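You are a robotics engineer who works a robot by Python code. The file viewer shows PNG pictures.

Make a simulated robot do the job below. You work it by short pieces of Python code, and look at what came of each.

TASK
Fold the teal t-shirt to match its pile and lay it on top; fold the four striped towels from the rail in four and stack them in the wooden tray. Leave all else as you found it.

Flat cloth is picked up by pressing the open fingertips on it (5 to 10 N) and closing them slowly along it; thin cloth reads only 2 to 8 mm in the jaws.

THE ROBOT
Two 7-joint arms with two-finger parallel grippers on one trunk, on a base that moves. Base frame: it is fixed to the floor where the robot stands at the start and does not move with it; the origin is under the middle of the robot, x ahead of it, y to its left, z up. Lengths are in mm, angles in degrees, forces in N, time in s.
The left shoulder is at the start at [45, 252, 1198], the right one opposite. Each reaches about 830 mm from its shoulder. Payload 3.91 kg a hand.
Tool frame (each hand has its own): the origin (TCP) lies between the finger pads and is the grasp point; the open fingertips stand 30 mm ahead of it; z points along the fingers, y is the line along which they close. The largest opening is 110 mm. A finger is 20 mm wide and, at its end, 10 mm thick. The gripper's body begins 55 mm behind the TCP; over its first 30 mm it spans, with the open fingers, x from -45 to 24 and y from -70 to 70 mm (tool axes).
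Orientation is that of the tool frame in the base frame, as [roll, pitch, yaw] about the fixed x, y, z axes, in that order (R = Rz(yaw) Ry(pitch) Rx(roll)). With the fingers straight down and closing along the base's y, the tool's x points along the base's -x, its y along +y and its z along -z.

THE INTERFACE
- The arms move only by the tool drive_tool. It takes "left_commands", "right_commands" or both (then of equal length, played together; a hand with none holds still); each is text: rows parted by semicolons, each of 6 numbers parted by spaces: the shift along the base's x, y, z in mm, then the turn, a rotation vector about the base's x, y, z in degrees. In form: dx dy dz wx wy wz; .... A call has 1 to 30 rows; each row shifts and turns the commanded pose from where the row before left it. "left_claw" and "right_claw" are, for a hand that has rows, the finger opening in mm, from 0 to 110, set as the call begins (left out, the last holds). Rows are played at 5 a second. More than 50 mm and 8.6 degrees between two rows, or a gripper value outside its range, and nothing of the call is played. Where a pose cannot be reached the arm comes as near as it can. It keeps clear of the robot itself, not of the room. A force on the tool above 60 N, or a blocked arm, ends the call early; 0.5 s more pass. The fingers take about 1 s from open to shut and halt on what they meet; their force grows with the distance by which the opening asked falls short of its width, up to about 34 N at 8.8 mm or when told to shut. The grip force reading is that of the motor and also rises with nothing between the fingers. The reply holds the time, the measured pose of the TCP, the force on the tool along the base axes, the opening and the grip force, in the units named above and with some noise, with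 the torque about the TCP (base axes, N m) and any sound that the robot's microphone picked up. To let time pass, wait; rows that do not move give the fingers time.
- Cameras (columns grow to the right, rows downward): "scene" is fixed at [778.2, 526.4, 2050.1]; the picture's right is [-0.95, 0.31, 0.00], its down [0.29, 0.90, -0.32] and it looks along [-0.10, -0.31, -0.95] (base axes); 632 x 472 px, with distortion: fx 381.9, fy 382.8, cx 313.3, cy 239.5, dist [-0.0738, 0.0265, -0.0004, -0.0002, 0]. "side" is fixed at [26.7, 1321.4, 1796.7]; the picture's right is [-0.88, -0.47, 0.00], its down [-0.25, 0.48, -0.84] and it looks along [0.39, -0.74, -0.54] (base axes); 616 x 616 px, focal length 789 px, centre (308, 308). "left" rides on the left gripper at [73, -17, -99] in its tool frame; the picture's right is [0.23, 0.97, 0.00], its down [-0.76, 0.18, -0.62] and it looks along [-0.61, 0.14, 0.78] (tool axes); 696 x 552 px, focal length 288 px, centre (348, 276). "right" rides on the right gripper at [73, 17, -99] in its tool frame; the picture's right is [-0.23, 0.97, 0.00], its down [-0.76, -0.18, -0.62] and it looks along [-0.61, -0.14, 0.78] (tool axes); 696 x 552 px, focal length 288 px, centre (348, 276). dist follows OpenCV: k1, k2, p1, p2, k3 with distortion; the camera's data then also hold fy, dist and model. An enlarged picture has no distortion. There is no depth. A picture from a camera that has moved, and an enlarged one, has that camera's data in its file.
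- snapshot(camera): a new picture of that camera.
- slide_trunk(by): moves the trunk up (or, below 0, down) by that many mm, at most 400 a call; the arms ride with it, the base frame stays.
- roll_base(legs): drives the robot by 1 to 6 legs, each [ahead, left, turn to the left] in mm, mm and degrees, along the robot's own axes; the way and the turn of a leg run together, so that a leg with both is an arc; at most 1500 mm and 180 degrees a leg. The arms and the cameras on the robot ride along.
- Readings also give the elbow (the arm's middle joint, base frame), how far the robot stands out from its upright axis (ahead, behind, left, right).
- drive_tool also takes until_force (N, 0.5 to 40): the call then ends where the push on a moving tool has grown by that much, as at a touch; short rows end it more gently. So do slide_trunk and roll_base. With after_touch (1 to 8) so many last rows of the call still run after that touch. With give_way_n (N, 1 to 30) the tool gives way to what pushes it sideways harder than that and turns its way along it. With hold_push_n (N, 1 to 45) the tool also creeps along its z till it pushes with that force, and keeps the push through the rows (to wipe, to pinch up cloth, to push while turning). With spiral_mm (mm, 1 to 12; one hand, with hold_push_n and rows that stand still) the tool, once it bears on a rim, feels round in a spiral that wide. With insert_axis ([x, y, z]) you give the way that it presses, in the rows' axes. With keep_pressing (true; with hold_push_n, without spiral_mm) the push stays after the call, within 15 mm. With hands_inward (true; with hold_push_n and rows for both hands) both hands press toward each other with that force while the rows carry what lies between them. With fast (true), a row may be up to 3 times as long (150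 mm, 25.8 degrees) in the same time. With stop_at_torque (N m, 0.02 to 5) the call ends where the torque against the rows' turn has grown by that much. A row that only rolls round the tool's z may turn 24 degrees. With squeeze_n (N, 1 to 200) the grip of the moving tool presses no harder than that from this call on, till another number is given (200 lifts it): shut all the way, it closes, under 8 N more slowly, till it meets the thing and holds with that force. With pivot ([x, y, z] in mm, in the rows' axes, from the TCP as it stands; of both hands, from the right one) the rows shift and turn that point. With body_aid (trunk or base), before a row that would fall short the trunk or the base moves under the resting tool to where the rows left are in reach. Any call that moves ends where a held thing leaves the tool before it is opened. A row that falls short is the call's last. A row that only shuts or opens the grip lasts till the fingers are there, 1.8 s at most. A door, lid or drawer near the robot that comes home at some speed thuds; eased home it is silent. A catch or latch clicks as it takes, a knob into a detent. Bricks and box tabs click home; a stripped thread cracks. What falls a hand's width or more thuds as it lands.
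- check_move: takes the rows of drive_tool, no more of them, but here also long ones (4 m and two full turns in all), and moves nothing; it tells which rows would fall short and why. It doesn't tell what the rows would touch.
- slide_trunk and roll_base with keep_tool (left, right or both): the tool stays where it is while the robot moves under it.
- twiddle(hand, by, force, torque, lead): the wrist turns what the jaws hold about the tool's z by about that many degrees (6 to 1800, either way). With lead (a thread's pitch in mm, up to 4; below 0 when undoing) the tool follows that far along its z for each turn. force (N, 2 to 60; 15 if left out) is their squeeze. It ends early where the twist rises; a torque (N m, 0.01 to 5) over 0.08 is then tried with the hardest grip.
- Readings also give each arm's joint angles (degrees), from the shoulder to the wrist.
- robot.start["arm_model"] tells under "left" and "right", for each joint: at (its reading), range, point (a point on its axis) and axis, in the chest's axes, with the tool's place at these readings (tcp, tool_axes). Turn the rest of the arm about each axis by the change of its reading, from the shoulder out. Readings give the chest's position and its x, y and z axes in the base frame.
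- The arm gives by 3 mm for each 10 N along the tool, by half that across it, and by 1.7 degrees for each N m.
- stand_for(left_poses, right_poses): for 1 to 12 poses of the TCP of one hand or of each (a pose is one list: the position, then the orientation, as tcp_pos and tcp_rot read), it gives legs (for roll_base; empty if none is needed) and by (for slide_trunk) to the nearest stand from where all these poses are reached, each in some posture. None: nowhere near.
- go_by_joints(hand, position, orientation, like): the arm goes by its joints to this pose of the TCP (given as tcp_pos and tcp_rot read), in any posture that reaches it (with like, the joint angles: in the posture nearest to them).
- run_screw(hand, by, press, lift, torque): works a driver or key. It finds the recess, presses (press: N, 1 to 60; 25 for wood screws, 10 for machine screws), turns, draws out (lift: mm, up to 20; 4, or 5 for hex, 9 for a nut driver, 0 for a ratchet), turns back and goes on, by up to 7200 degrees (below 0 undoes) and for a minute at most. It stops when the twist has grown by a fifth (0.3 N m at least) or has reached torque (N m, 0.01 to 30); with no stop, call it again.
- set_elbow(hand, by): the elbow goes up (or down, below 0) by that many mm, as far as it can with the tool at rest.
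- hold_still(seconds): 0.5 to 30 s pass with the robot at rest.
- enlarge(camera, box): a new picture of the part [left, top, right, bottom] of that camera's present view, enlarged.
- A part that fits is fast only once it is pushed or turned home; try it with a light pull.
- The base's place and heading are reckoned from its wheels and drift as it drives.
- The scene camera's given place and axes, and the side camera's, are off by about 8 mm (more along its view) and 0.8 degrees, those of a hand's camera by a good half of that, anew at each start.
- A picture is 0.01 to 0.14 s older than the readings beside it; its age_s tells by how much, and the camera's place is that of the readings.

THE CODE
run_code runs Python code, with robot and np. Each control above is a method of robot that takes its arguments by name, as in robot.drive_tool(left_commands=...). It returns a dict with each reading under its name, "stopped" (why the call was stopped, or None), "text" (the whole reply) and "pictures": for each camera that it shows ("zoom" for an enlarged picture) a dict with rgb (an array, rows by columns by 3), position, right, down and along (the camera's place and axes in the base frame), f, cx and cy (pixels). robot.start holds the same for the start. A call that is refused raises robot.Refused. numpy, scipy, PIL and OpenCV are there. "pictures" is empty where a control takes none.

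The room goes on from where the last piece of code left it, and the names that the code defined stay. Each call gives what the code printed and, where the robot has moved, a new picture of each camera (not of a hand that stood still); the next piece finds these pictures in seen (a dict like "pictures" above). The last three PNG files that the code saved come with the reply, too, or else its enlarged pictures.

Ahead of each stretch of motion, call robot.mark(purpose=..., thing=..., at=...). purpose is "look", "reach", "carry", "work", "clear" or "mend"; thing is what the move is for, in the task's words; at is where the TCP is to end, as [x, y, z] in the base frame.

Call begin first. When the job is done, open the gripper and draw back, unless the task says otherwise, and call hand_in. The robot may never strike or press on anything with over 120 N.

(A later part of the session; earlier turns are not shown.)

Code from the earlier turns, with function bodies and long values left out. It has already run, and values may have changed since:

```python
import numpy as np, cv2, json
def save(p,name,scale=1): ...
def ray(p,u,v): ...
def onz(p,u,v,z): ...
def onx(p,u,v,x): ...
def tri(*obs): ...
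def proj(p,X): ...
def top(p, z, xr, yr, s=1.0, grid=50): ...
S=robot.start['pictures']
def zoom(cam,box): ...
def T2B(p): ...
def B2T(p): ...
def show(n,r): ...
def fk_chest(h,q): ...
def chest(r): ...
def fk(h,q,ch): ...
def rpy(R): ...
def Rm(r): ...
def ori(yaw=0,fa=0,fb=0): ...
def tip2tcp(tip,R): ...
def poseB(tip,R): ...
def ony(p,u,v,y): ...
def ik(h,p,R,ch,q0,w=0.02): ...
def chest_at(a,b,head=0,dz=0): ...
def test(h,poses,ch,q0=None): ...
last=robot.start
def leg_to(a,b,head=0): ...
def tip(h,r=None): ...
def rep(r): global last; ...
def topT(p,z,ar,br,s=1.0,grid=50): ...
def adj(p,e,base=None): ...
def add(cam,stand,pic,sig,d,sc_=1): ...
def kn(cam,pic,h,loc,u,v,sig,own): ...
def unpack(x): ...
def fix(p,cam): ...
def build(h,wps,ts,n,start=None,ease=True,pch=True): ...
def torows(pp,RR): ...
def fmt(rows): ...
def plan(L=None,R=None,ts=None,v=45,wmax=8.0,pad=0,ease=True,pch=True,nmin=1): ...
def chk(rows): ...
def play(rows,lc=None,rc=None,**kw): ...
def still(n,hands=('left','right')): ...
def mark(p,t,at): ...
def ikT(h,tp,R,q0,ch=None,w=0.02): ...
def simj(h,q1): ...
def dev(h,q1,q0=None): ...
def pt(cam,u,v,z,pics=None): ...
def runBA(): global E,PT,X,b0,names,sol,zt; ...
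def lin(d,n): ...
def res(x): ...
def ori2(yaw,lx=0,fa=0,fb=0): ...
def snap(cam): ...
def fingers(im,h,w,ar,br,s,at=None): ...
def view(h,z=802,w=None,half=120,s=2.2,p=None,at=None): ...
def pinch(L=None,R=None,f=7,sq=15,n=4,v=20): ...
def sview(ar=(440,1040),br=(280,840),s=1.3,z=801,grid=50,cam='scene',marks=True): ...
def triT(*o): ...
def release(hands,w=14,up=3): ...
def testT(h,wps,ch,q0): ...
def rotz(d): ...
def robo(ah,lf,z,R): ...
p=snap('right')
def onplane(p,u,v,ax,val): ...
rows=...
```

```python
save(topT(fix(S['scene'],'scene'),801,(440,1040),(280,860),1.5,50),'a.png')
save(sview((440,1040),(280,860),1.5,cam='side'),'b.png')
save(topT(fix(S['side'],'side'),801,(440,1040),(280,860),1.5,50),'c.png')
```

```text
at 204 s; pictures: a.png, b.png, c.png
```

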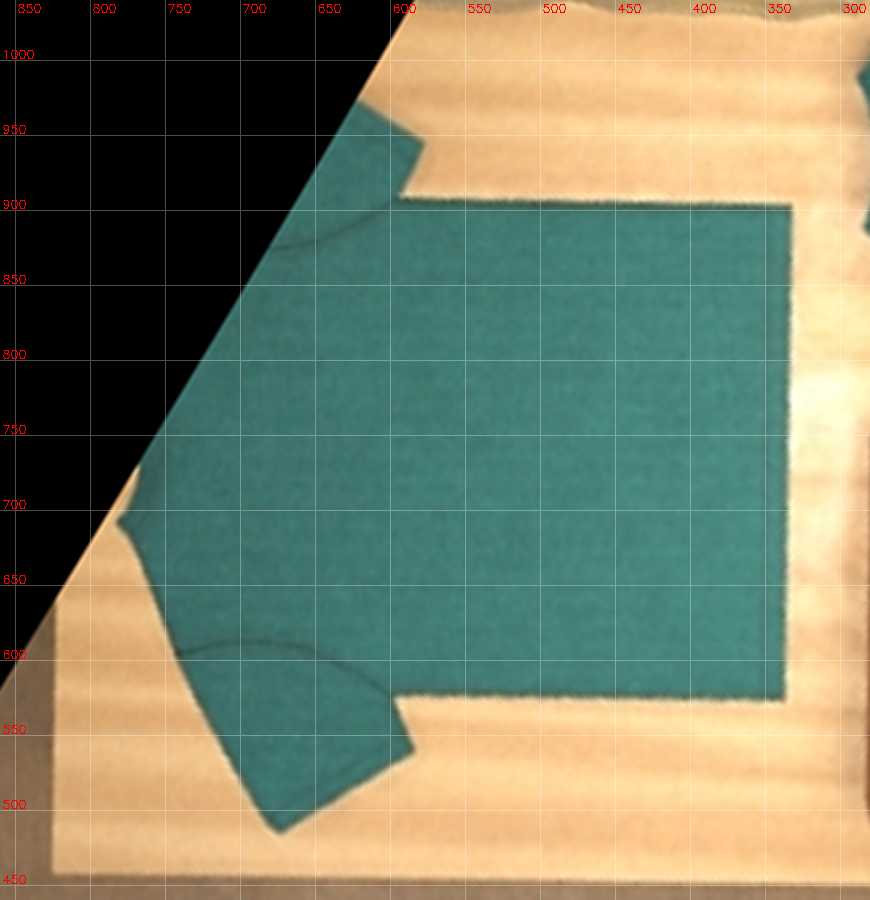

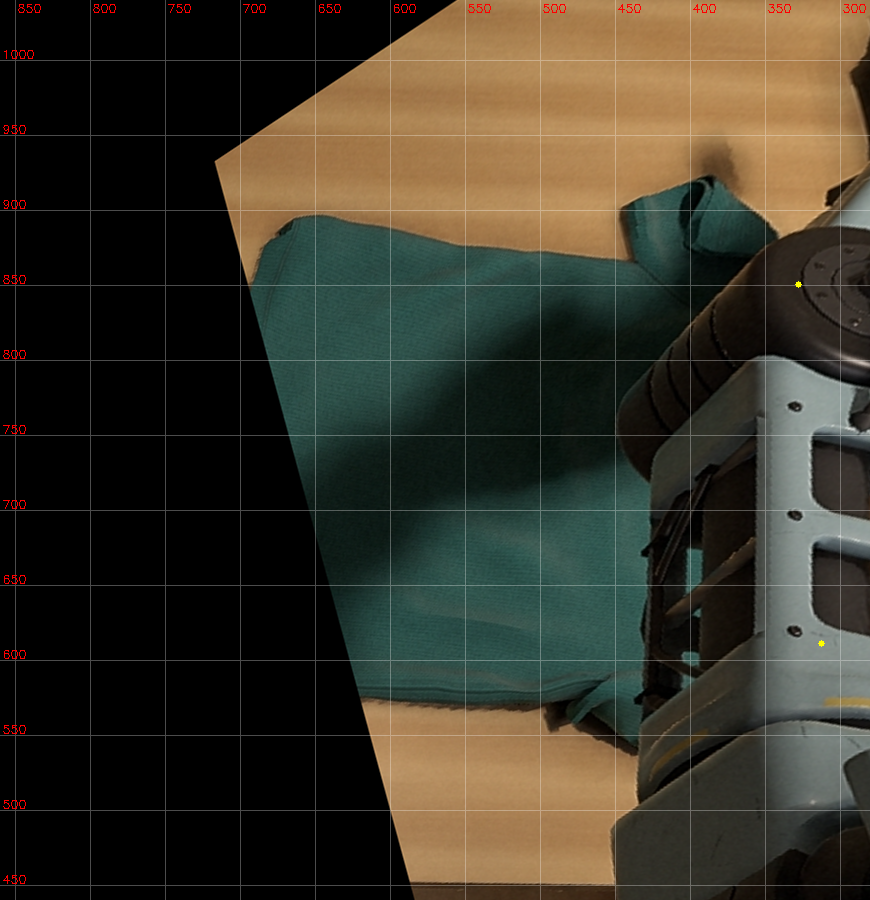

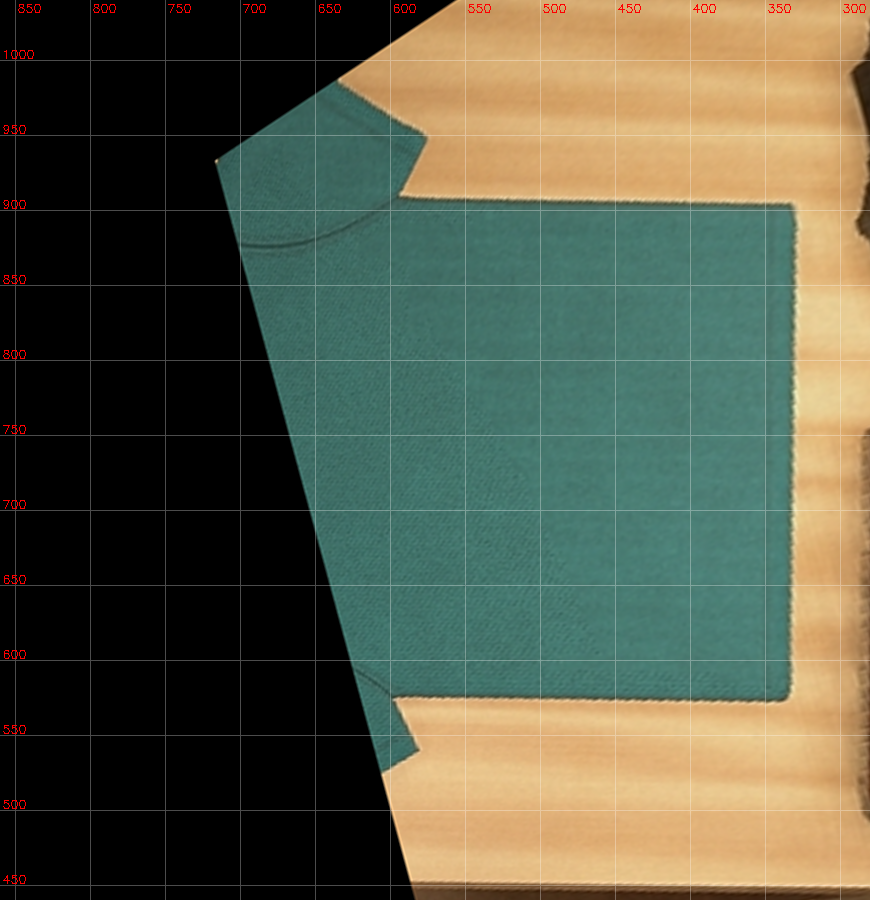

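```python
mark('mend','teal t-shirt',(848,303,808))
rows=plan(L=[((848,303,808),ori(-180,8,-6))],v=12)
if chk(rows):
    play(rows)
    save(sview((440,1000),(240,800),1.6),'a.png')
```

```text
4 rows: every row is in reach
t 205.2 stopped None base [309. 452.] 0.1 chest [ 334.  451. 1206.]
  left tip [847.8 302.5 808.4] z [ 0.14 -0.11 -0.98] y [-0.01 -0.99  0.11] F [-0.4  0.4  0. ] w 2.4 gf 17.1 q [  88.  -18.  -86.   39.   64.  -71. -120.] el [ 638.  569. 1085.]
  right tip [607.6 322.9 812.1] z [ 0.08  0.38 -0.92] y [-0.02  0.93  0.38] F [0.3 0.1 0.1] w 2.2 gf 17.9 q [ 73.  55. -91. 135.  51. -61.  82.] el [ 523.  -56. 1069.]
  > left joints allow a turn about the tool's z of: [50.0, -30.0]
  > stops so far: 1
at 205 s; pictures: scene, left, side, a.png
```

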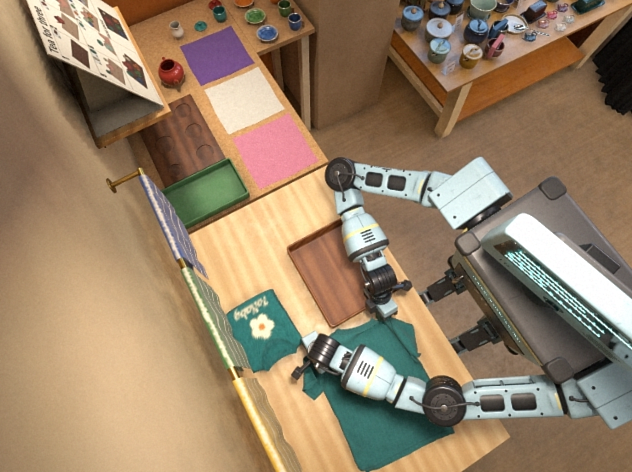

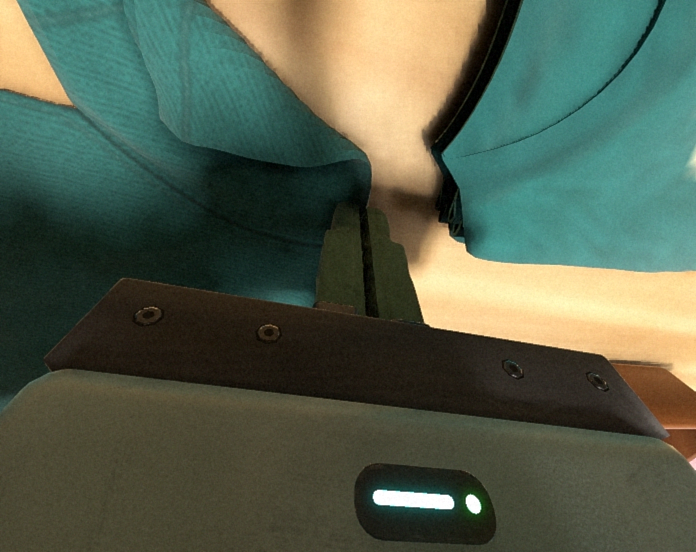

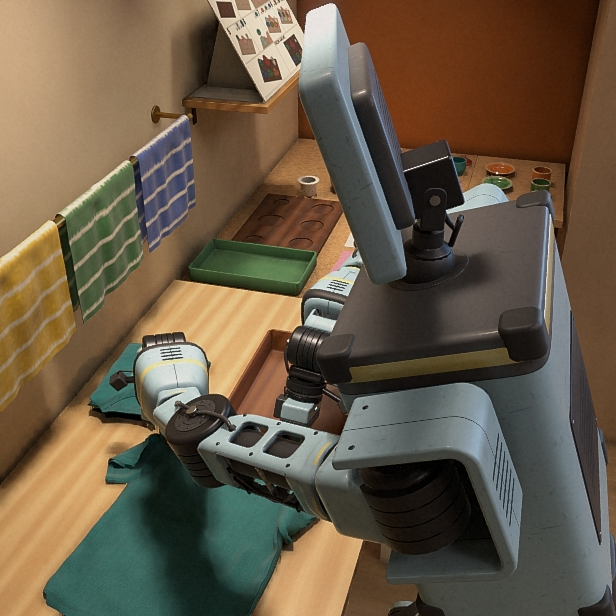

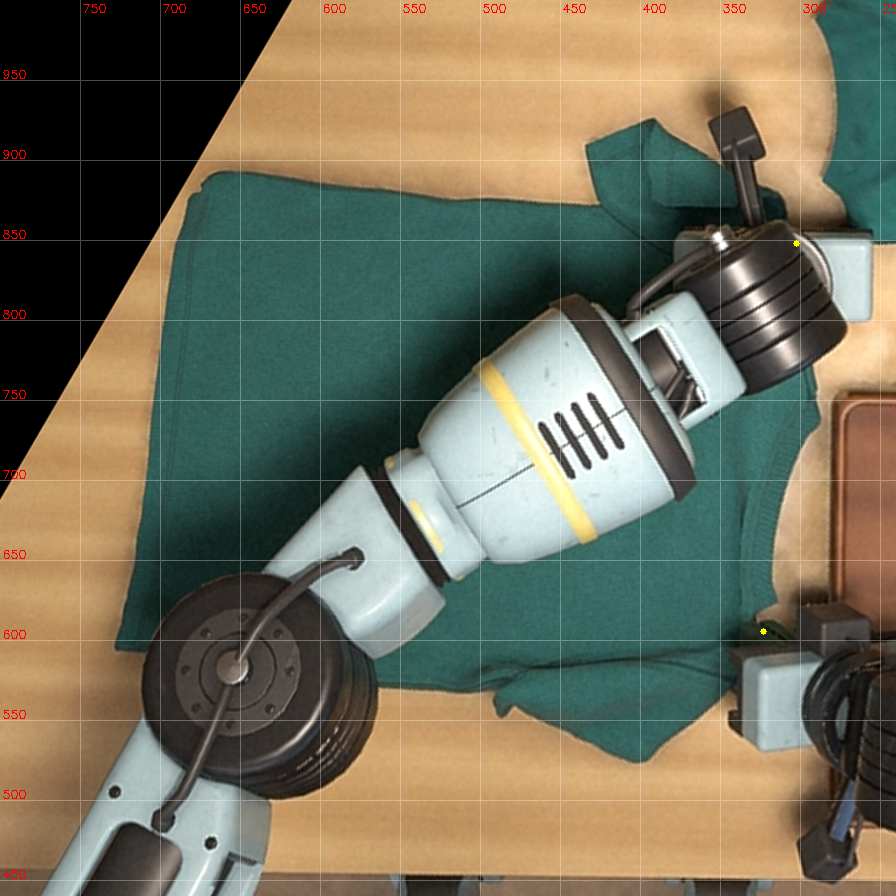

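```python
mark('clear','teal t-shirt',(848,303,812))
release(('left',),w=16,up=3)
mark('reach','teal t-shirt',(640,760,900))
rows=plan(L=[((842,312,860),ori(-178,8,-5)),((760,520,930),ori(-140,6)),((640,760,900),ori(-98,0))])
if chk(rows):
    play(rows,lc=24)
    save(sview((440,1000),(240,800),1.6),'a.png')
    save(zoom('side',[20,400,340,616]),'b.png',1.8)
```

```text
t 206.2 stopped None base [309. 452.] 0.1 chest [ 334.  451. 1206.]
  left tip [848.1 302.5 811.3] z [ 0.14 -0.11 -0.98] y [-0.01 -0.99  0.11] F [ 0.2 -0.1  0. ] w 16.5 gf 0.0 q [  88.  -18.  -86.   40.   64.  -72. -120.] el [ 639.  571. 1086.]
  right tip [607.6 323.1 812.2] z [ 0.08  0.38 -0.92] y [-0.02  0.93  0.38] F [ 0.2  0.2 -0.1] w 2.2 gf 17.6 q [ 73.  55. -91. 135.  51. -61.  82.] el [ 523.  -56. 1069.]
  > left joints allow a turn about the tool's z of: [50.0, -80.0]
  > stops so far: 1
15 rows: every row is in reach
t 209.9 stopped None base [309. 452.] 0.1 chest [ 334.  451. 1206.]
  left tip [639.9 760.3 899.6] z [-0.01  0.   -1.  ] y [ 0.99 -0.14 -0.01] F [ 0.3  0.  -0.1] w 24.4 gf 0.1 q [ 75.  73. -69. 134.  75. -88. -38.] el [ 463. 1012. 1137.]
  right tip [607.7 322.9 812.2] z [ 0.08  0.38 -0.92] y [-0.02  0.93  0.38] F [ 0.1  0.2 -0.1] w 2.2 gf 17.6 q [ 72.  55. -91. 135.  51. -61.  82.] el [ 523.  -56. 1069.]
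  > left joints allow a turn about the tool's z of: [130.0, -210.0]
  > stops so far: 1
at 210 s; pictures: scene, left, side, a.png, b.png
```

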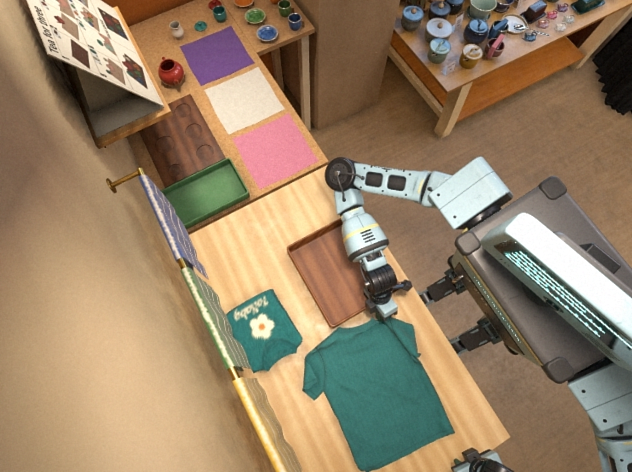

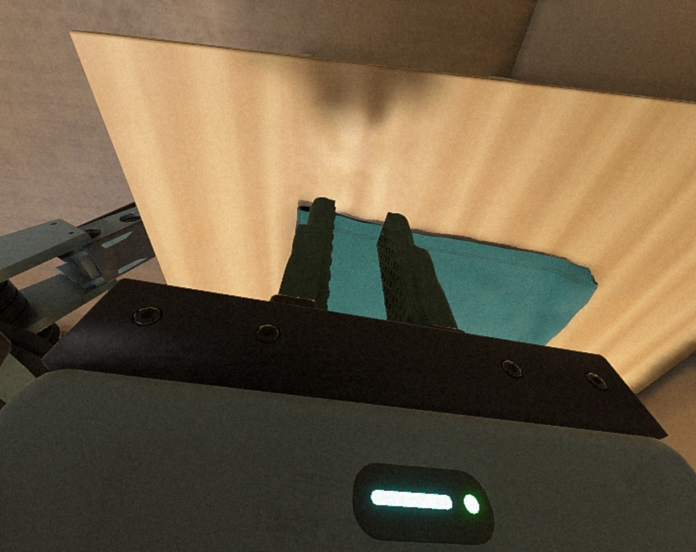

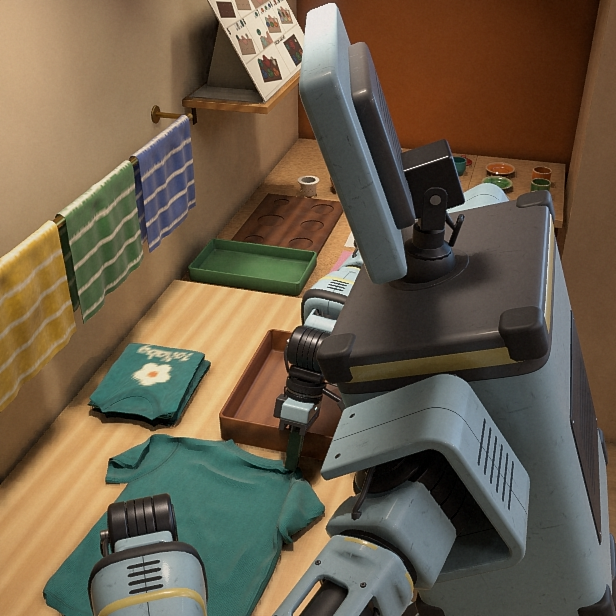

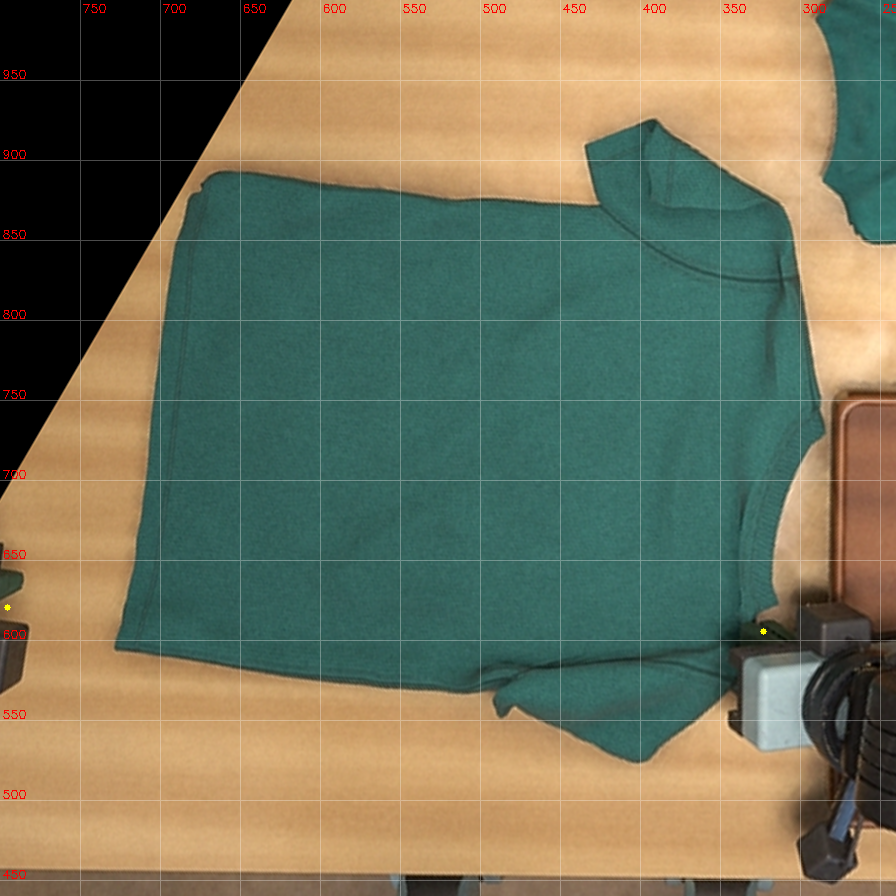

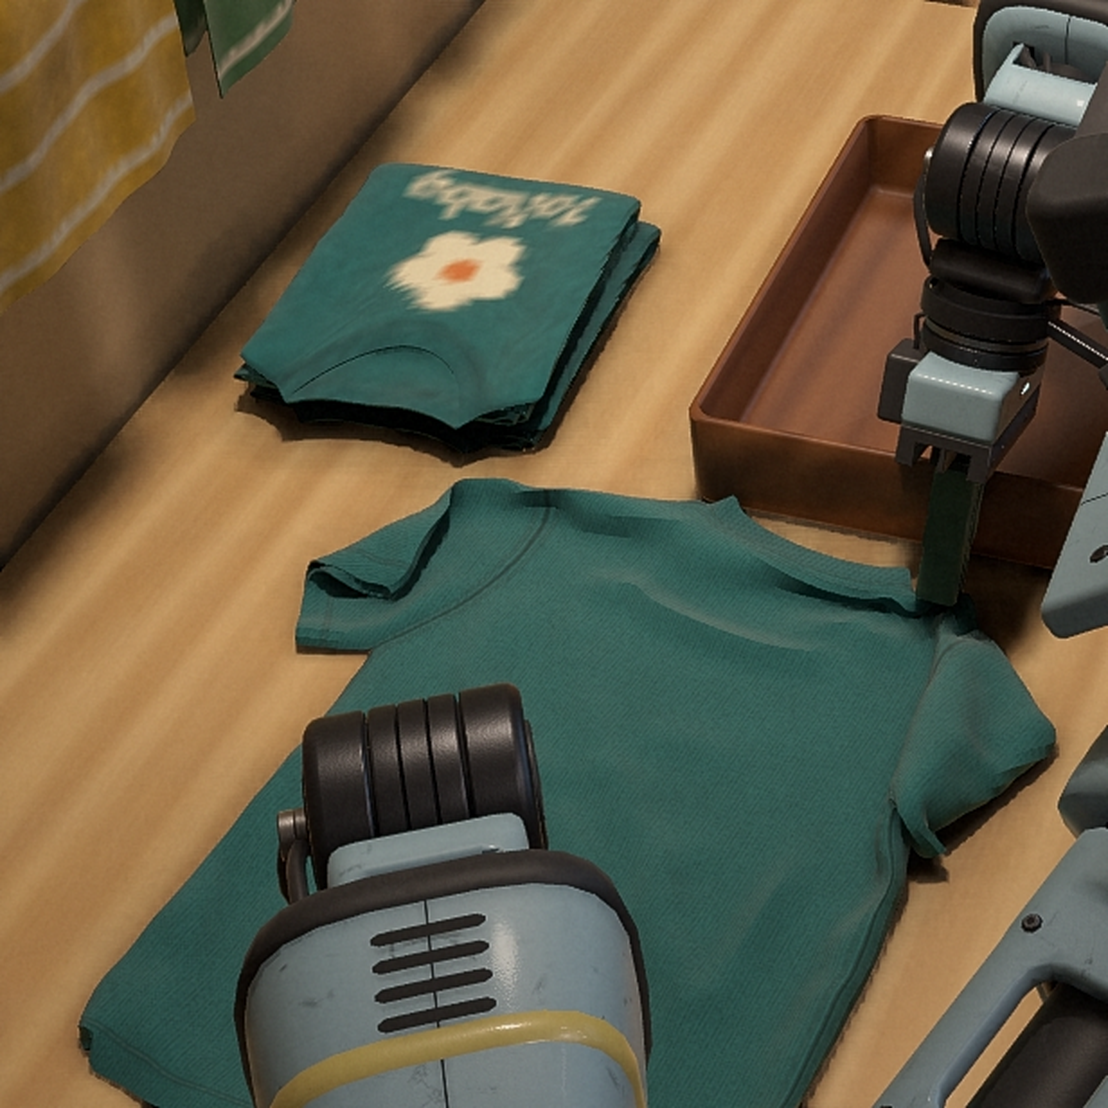

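```python
save(zoom('left',[270,170,390,270]),'a.png',1.4)
save(zoom('left',[490,230,620,340]),'b.png',1.4)
save(zoom('side',[200,480,330,616]),'c.png',1.5)
```

```text
at 210 s; pictures: a.png, b.png, c.png
```

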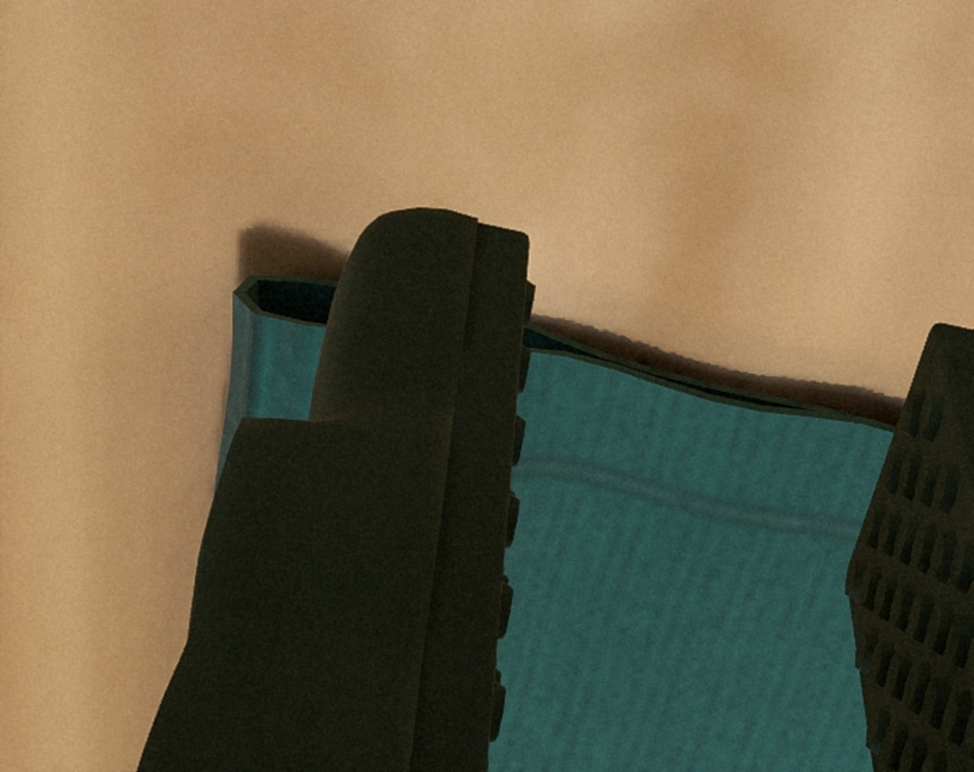

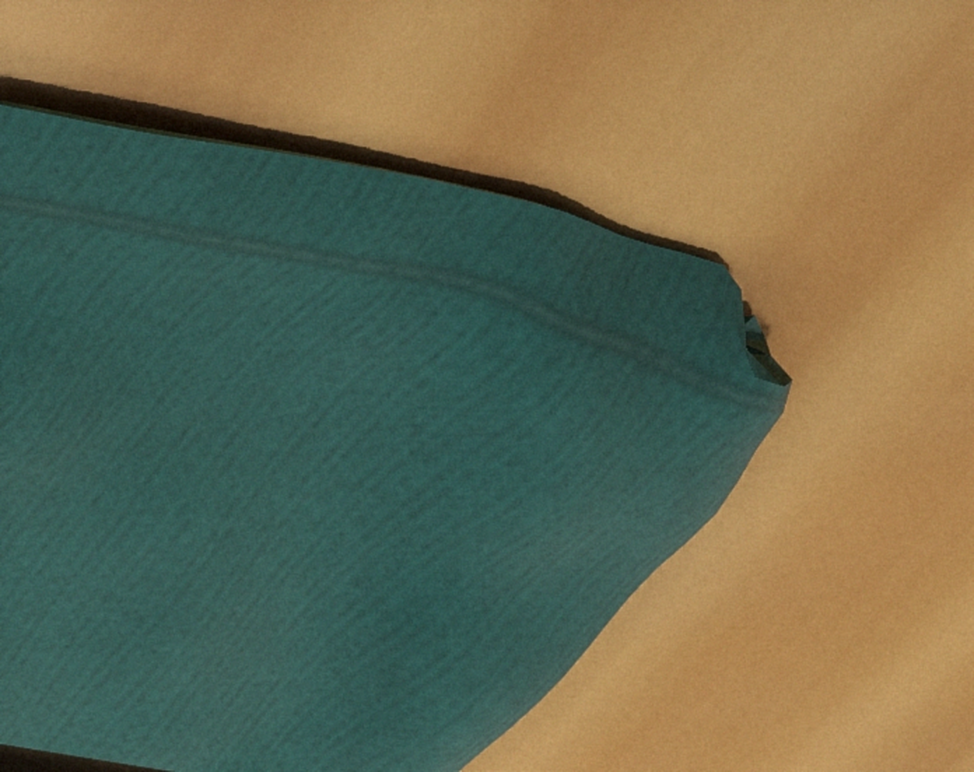

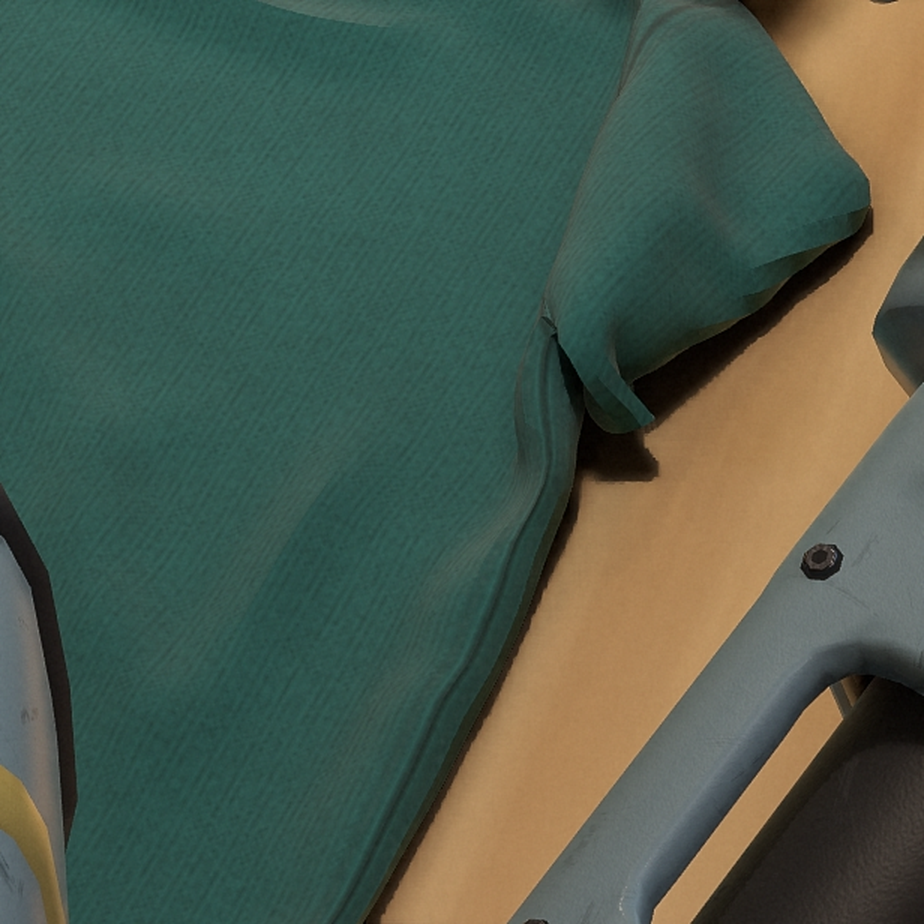

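```python
O=np.array([678.,303.]);ang=np.radians(8);U=np.array([np.sin(ang),np.cos(ang)]);Wv=np.array([np.cos(ang),-np.sin(ang)])
def sh(u,w,z): return np.r_[O+u*U+w*Wv,z]
def uw(p): d=np.array(p[:2])-O;return np.array([d@U,d@Wv]).round(0)
def os_(yaw,fw=0,fu=0): return rotz(-8)@ori(yaw,fw,fu)
mark('clear','teal t-shirt',(608,323,815))
release(('right',),w=16,up=3)
mark('reach','teal t-shirt',(536,404,822))
rows=plan(L=[((625,740,870),os_(-90)),((603,711,822),os_(-90))],R=[((603,330,860),ori(15,3,18)),((536,404,826),os_(90))])
if chk(rows):
    play(rows,lc=24,rc=26)
    save(np.hstack([view('left',803,half=70,s=4),view('right',805,half=70,s=4)]),'a.png')
```

```text
t 210.5 stopped None base [309. 452.] 0.1 chest [ 334.  451. 1206.]
  left tip [640.3 760.4 899.7] z [-0.  0. -1.] y [ 0.99 -0.14 -0.01] F [ 0.5 -0.1 -0.2] w 24.4 gf 0.1 q [ 75.  73. -69. 134.  75. -89. -38.] el [ 464. 1012. 1137.]
  right tip [608.  322.9 815.1] z [ 0.08  0.38 -0.92] y [-0.02  0.93  0.37] F [-0.1 -0.1 -0.4] w 16.1 gf 0.0 q [ 73.  55. -90. 135.  51. -61.  82.] el [ 524.  -57. 1070.]
  > right joints allow a turn about the tool's z of: [150.0, -290.0]
  > stops so far: 1
12 rows: every row is in reach
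t 213.4 stopped None base [309. 452.] 0.1 chest [ 334.  451. 1206.]
  left tip [602.6 710.7 822.2] z [ 0.   -0.01 -1.  ] y [ 0.99 -0.13  0.  ] F [0.2 0.2 0. ] w 24.4 gf 0.2 q [ 67.  65. -78. 136.  58. -84. -26.] el [ 482.  992. 1090.]
  right tip [536.1 403.9 826. ] z [ 0.01  0.01 -1.  ] y [-0.99  0.14 -0.01] F [-0.2  0.2  0. ] w 26.2 gf 0.0 q [  89.   19. -107.  132.   59.  -87.   36.] el [ 652.  118. 1077.]
  > left joints allow a turn about the tool's z of: [150.0, -220.0]
  > right joints allow a turn about the tool's z of: [160.0, -230.0]
  > stops so far: 1
at 213 s; pictures: scene, right, left, side, a.png
```

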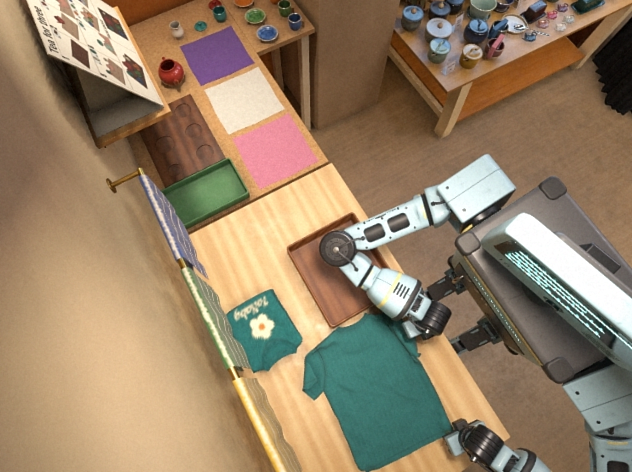

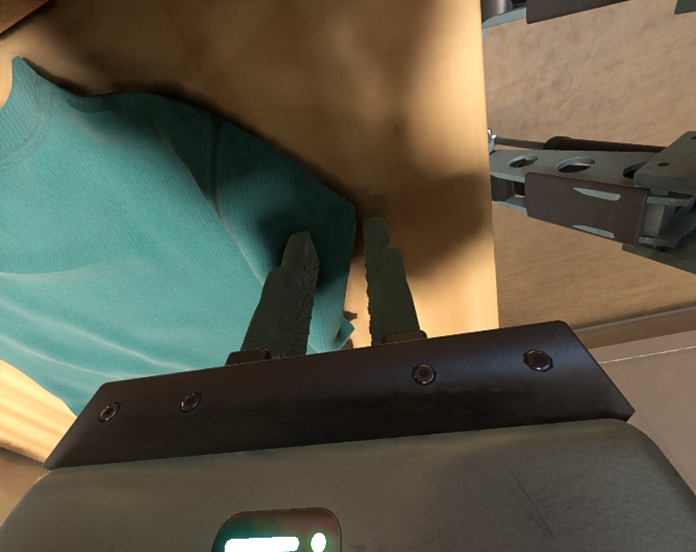

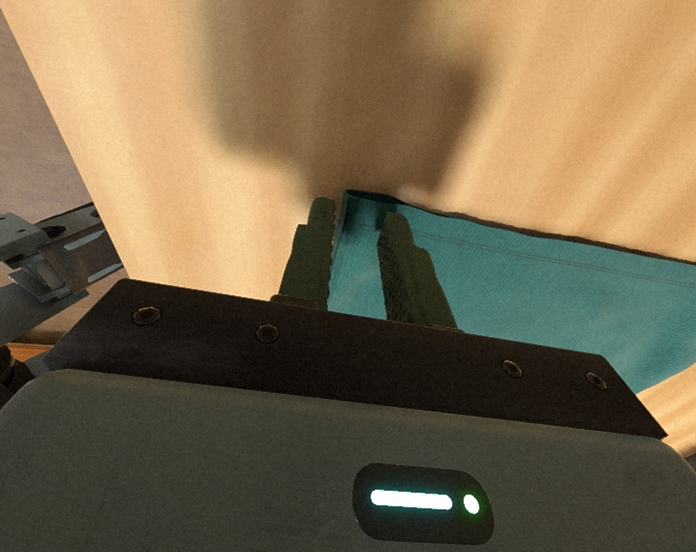

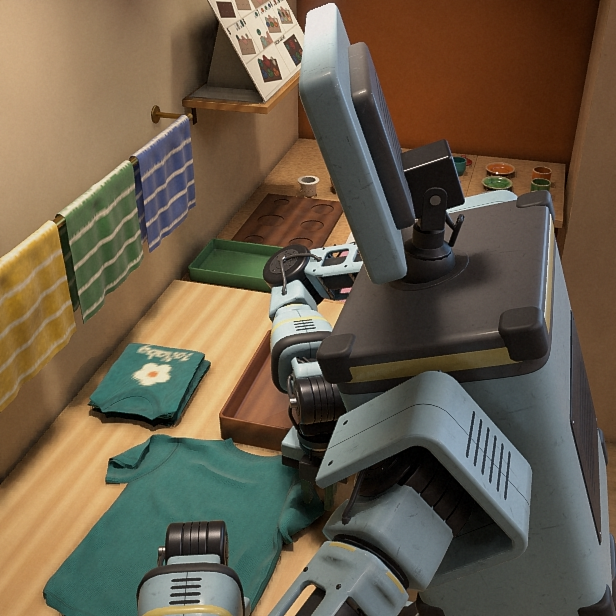

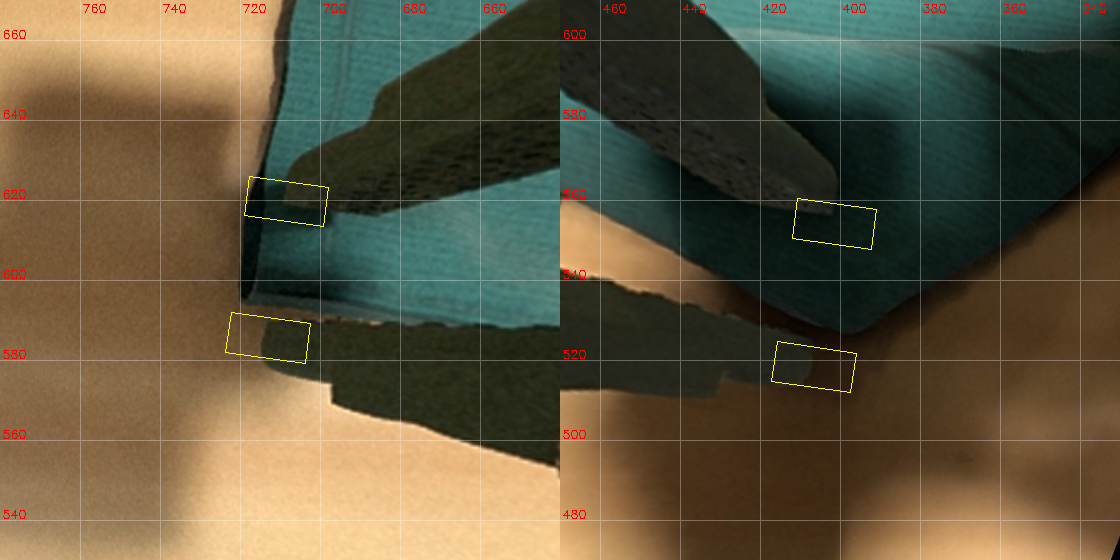

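```python
mark('reach','teal t-shirt',(603,704,802))
pinch(L=[((603,704,805),os_(-90))],R=[((538,401,803),os_(90))],f=7,sq=15)
uL,wL=uw(tip('left')[0]);uR,wR=uw(tip('right')[0]);print(uL,wL,uR,wR)
mark('work','teal t-shirt',sh(uL,-34,816))
rows=plan(L=[(sh(uL,wL+14,822),os_(-90,-6)),(sh(uL,-80,843),os_(-90,-18)),(sh(uL,-34,818),os_(-90,-30))],
          R=[(sh(uR,wR+18,832),os_(90,-6)),(sh(uR,-80,866),os_(90,-18)),(sh(uR,-10,824),os_(90,-30))],v=22)
if last['left_grip_width']>1 and last['right_grip_width']>1 and chk(rows):
    play(rows)
    save(sview((440,1000),(240,800),1.6),'a.png')
    save(np.hstack([view('left',805,half=110,s=2.6),view('right',805,half=110,s=2.6)]),'b.png')
```

```text
t 214.2 stopped None base [309. 452.] 0.1 chest [ 334.  451. 1206.]
  left tip [602.7 704.7 804.8] z [ 0.  0. -1.] y [ 0.99 -0.14  0.  ] F [ 0.2  0.3 -0.1] w 24.4 gf 0.1 q [ 65.  63. -80. 134.  55. -83. -26.] el [ 486.  984. 1078.]
  right tip [538.1 401.9 803. ] z [ 0. -0. -1.] y [-0.99  0.14 -0.  ] F [-0.3  0.6  1.4] w 26.0 gf 0.1 q [  87.   19. -109.  130.   57.  -85.   34.] el [ 647.  117. 1066.]
  > left joints allow a turn about the tool's z of: [150.0, -230.0]
  > right joints allow a turn about the tool's z of: [160.0, -230.0]
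  > stops so far: 1
t 215.2 stopped None base [309. 452.] 0.1 chest [ 333.  451. 1206.]
  left tip [602.9 704.6 801.9] z [ 0.01  0.   -1.  ] y [ 0.99 -0.14  0.01] F [-0.7  1.6  8.7] w 24.2 gf 0.1 q [ 65.  62. -80. 134.  54. -83. -26.] el [ 486.  984. 1077.]
  right tip [537.9 402.1 801.8] z [ 0.01 -0.   -1.  ] y [-0.99  0.14 -0.01] F [0.  0.5 5.8] w 26.2 gf 0.2 q [  87.   19. -109.  130.   56.  -85.   34.] el [ 647.  118. 1065.]
  > left joints allow a turn about the tool's z of: [150.0, -230.0]
  > right joints allow a turn about the tool's z of: [170.0, -230.0]
  > stops so far: 1
t 217.5 stopped None base [309. 452.] 0.1 chest [ 334.  451. 1206.]
  left tip [602.9 703.9 802.3] z [ 0.01  0.   -1.  ] y [ 0.99 -0.14  0.01] F [0.9 0.1 5.2] w 2.4 gf 18.2 q [ 65.  62. -80. 134.  54. -83. -26.] el [ 486.  984. 1076.]
  right tip [538.1 401.6 801.9] z [ 0. -0. -1.] y [-0.99  0.14 -0.  ] F [-0.1 -0.3  8. ] w 3.1 gf 15.0 q [  87.   19. -109.  130.   57.  -85.   34.] el [ 647.  116. 1065.]
  > left joints allow a turn about the tool's z of: [150.0, -230.0]
  > right joints allow a turn about the tool's z of: [170.0, -230.0]
  > stops so far: 1
387.0 -130.0 78.0 -152.0
11 rows: every row is in reach
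t 220.3 stopped None base [309. 452.] 0.1 chest [ 333.  451. 1207.]
  left tip [697.9 690.7 816.1] z [-0.5   0.07 -0.86] y [ 0.85 -0.12 -0.51] F [ 0.9  1.4 -0.3] w 2.2 gf 18.6 q [  79.   39.  -79.   90.   87. -104.  -47.] el [ 595.  890. 1065.]
  right tip [678.2 381.5 821.1] z [-0.5   0.07 -0.87] y [-0.86  0.12  0.5 ] F [-0.  -0.1 -0.2] w 3.1 gf 14.0 q [ 89.  22. -94.  88. 100. -87. -18.] el [ 650.  100. 1085.]
  > left joints allow a turn about the tool's z of: [120.0, -220.0]
  > right joints allow a turn about the tool's z of: [210.0, -150.0]
  > stops so far: 1
at 220 s; pictures: scene, right, left, side, a.png, b.png
```

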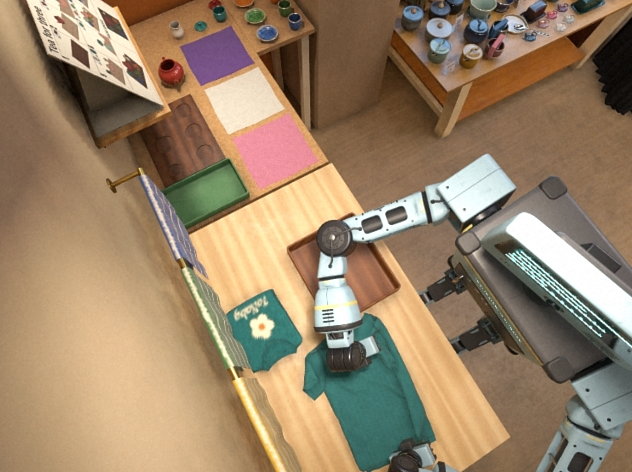

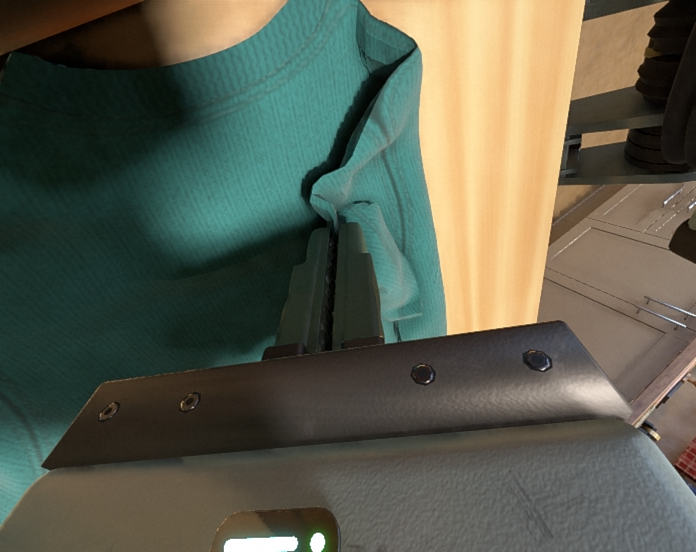

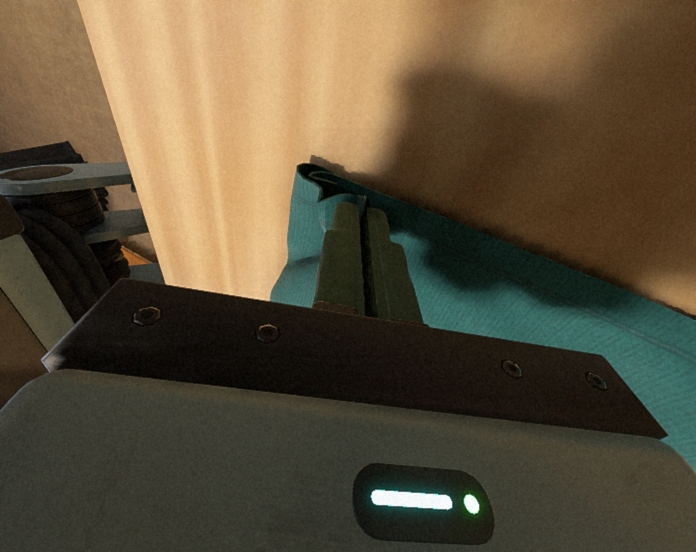

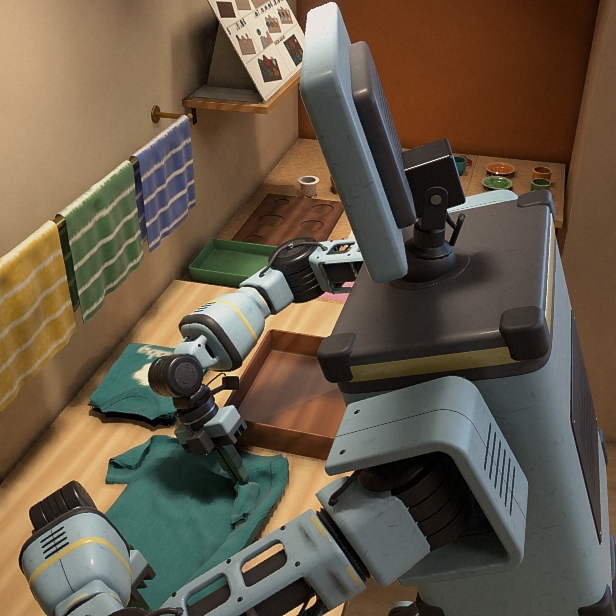

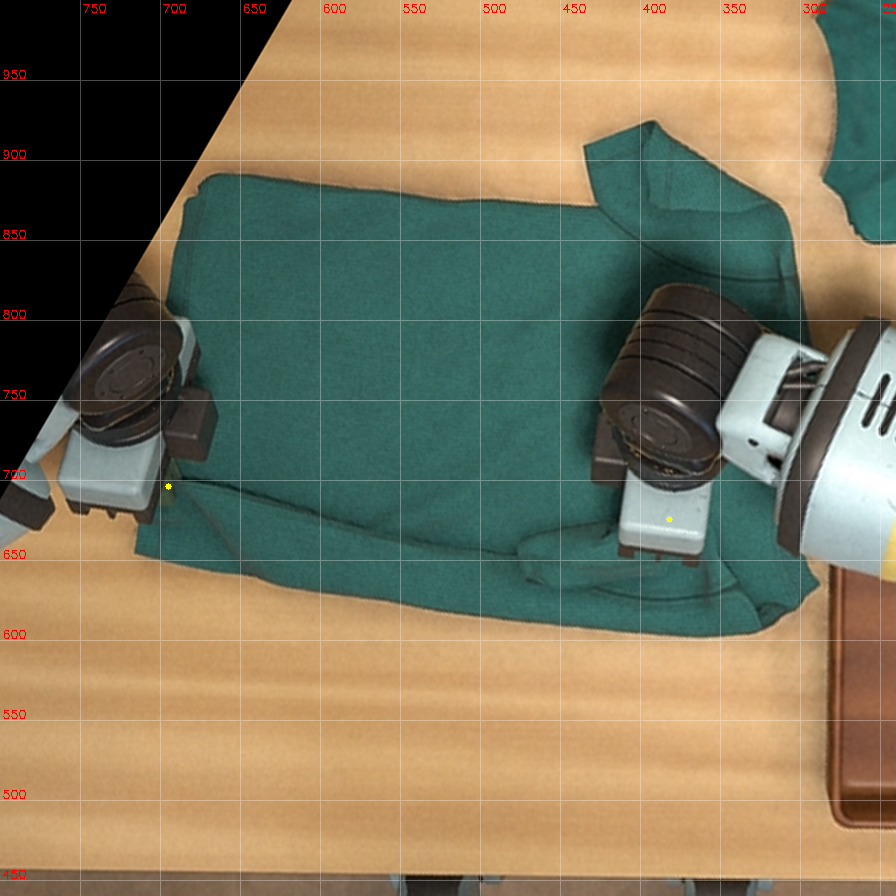

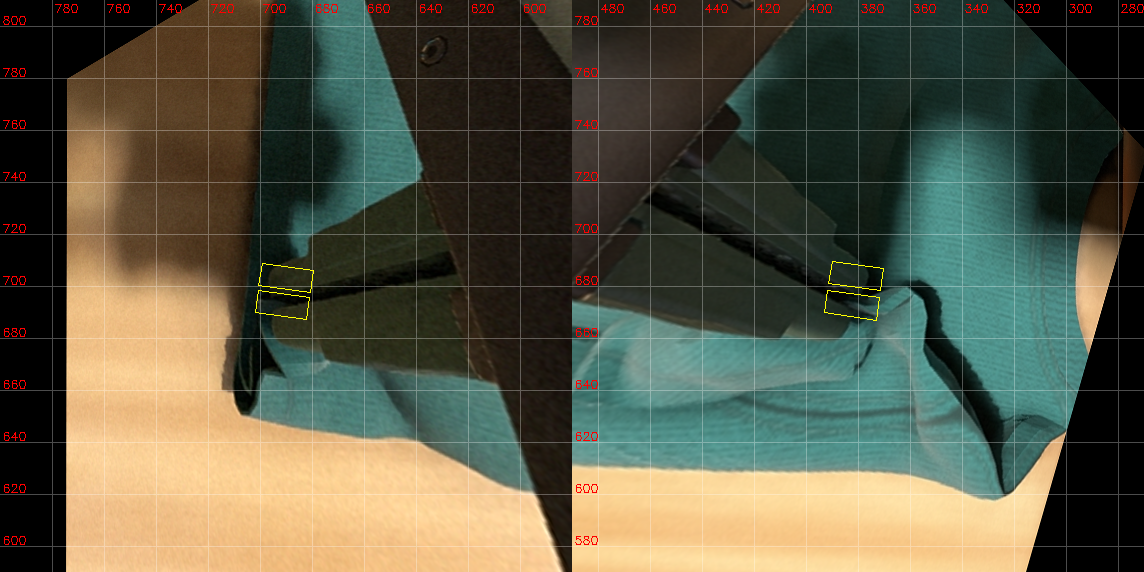

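```python
rows=plan(L=[(sh(uL+3,-27,813),os_(-90,-33))],R=[(sh(uR,6,818),os_(90,-33))],v=8)
play(rows)
mark('clear','teal t-shirt',sh(uL+3,-27,816))
release(('left','right'),w=18,up=2)
mark('reach','teal t-shirt',(880,650,880))
rows=plan(L=[(sh(uL+3,0,855),os_(-90,-25)),((880,662,880),os_(-90,0))],R=[(sh(uR,33,860),os_(90,-25)),((885,345,890),os_(90,0))])
if chk(rows):
    play(rows,lc=26,rc=26)
    save(sview((440,1000),(240,800),1.6),'a.png')
    save(zoom('side',[20,400,340,616]),'b.png',1.8)
```

```text
t 221.6 stopped None base [309. 452.] 0.1 chest [ 334.  451. 1207.]
  left tip [705.5 693.2 812.7] z [-0.54  0.07 -0.84] y [ 0.83 -0.11 -0.54] F [ 0.9  1.3 -0.4] w 2.2 gf 18.2 q [  82.   37.  -84.   85.   91. -103.  -49.] el [ 606.  882. 1073.]
  right tip [694.7 379.3 818.8] z [-0.54  0.08 -0.84] y [-0.83  0.11  0.54] F [-0.4 -0.3 -0.1] w 3.1 gf 13.8 q [ 88.  20. -93.  80. 102. -89. -23.] el [ 652.  111. 1082.]
  > left joints allow a turn about the tool's z of: [120.0, -220.0]
  > right joints allow a turn about the tool's z of: [200.0, -150.0]
  > stops so far: 1
t 222.3 stopped None base [309. 452.] 0.1 chest [ 334.  451. 1207.]
  left tip [705.8 692.8 814.6] z [-0.54  0.07 -0.84] y [ 0.83 -0.11 -0.54] F [ 1.2  1.3 -0.4] w 18.3 gf 0.1 q [  82.   38.  -84.   85.   91. -103.  -49.] el [ 605.  882. 1074.]
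  right tip [694.8 379.1 820.6] z [-0.54  0.08 -0.84] y [-0.83  0.11  0.54] F [-0.  -0.2 -0.4] w 18.0 gf 0.0 q [ 88.  20. -93.  81. 103. -89. -23.] el [ 652.  110. 1082.]
  > left joints allow a turn about the tool's z of: [120.0, -220.0]
  > right joints allow a turn about the tool's z of: [200.0, -150.0]
  > stops so far: 1
6 rows: every row is in reach
t 224.1 stopped None base [309. 452.] 0.1 chest [ 334.  451. 1206.]
  left tip [879.8 662.8 880.6] z [-0.    0.01 -1.  ] y [ 0.99 -0.14 -0.  ] F [0.3 0.3 0.1] w 26.4 gf 0.0 q [ 92.  32. -78.  77.  75. -89. -54.] el [ 639.  854. 1115.]
  right tip [885.8 345.4 889.8] z [-0.01 -0.   -1.  ] y [-0.99  0.14  0.01] F [-0.2  0.4 -0.1] w 26.0 gf 0.1 q [102.  18. -93.  69.  85. -82. -30.] el [ 675.  126. 1155.]
  > left joints allow a turn about the tool's z of: [120.0, -230.0]
  > right joints allow a turn about the tool's z of: [200.0, -140.0]
  > stops so far: 1
at 224 s; pictures: scene, right, left, side, a.png, b.png
```

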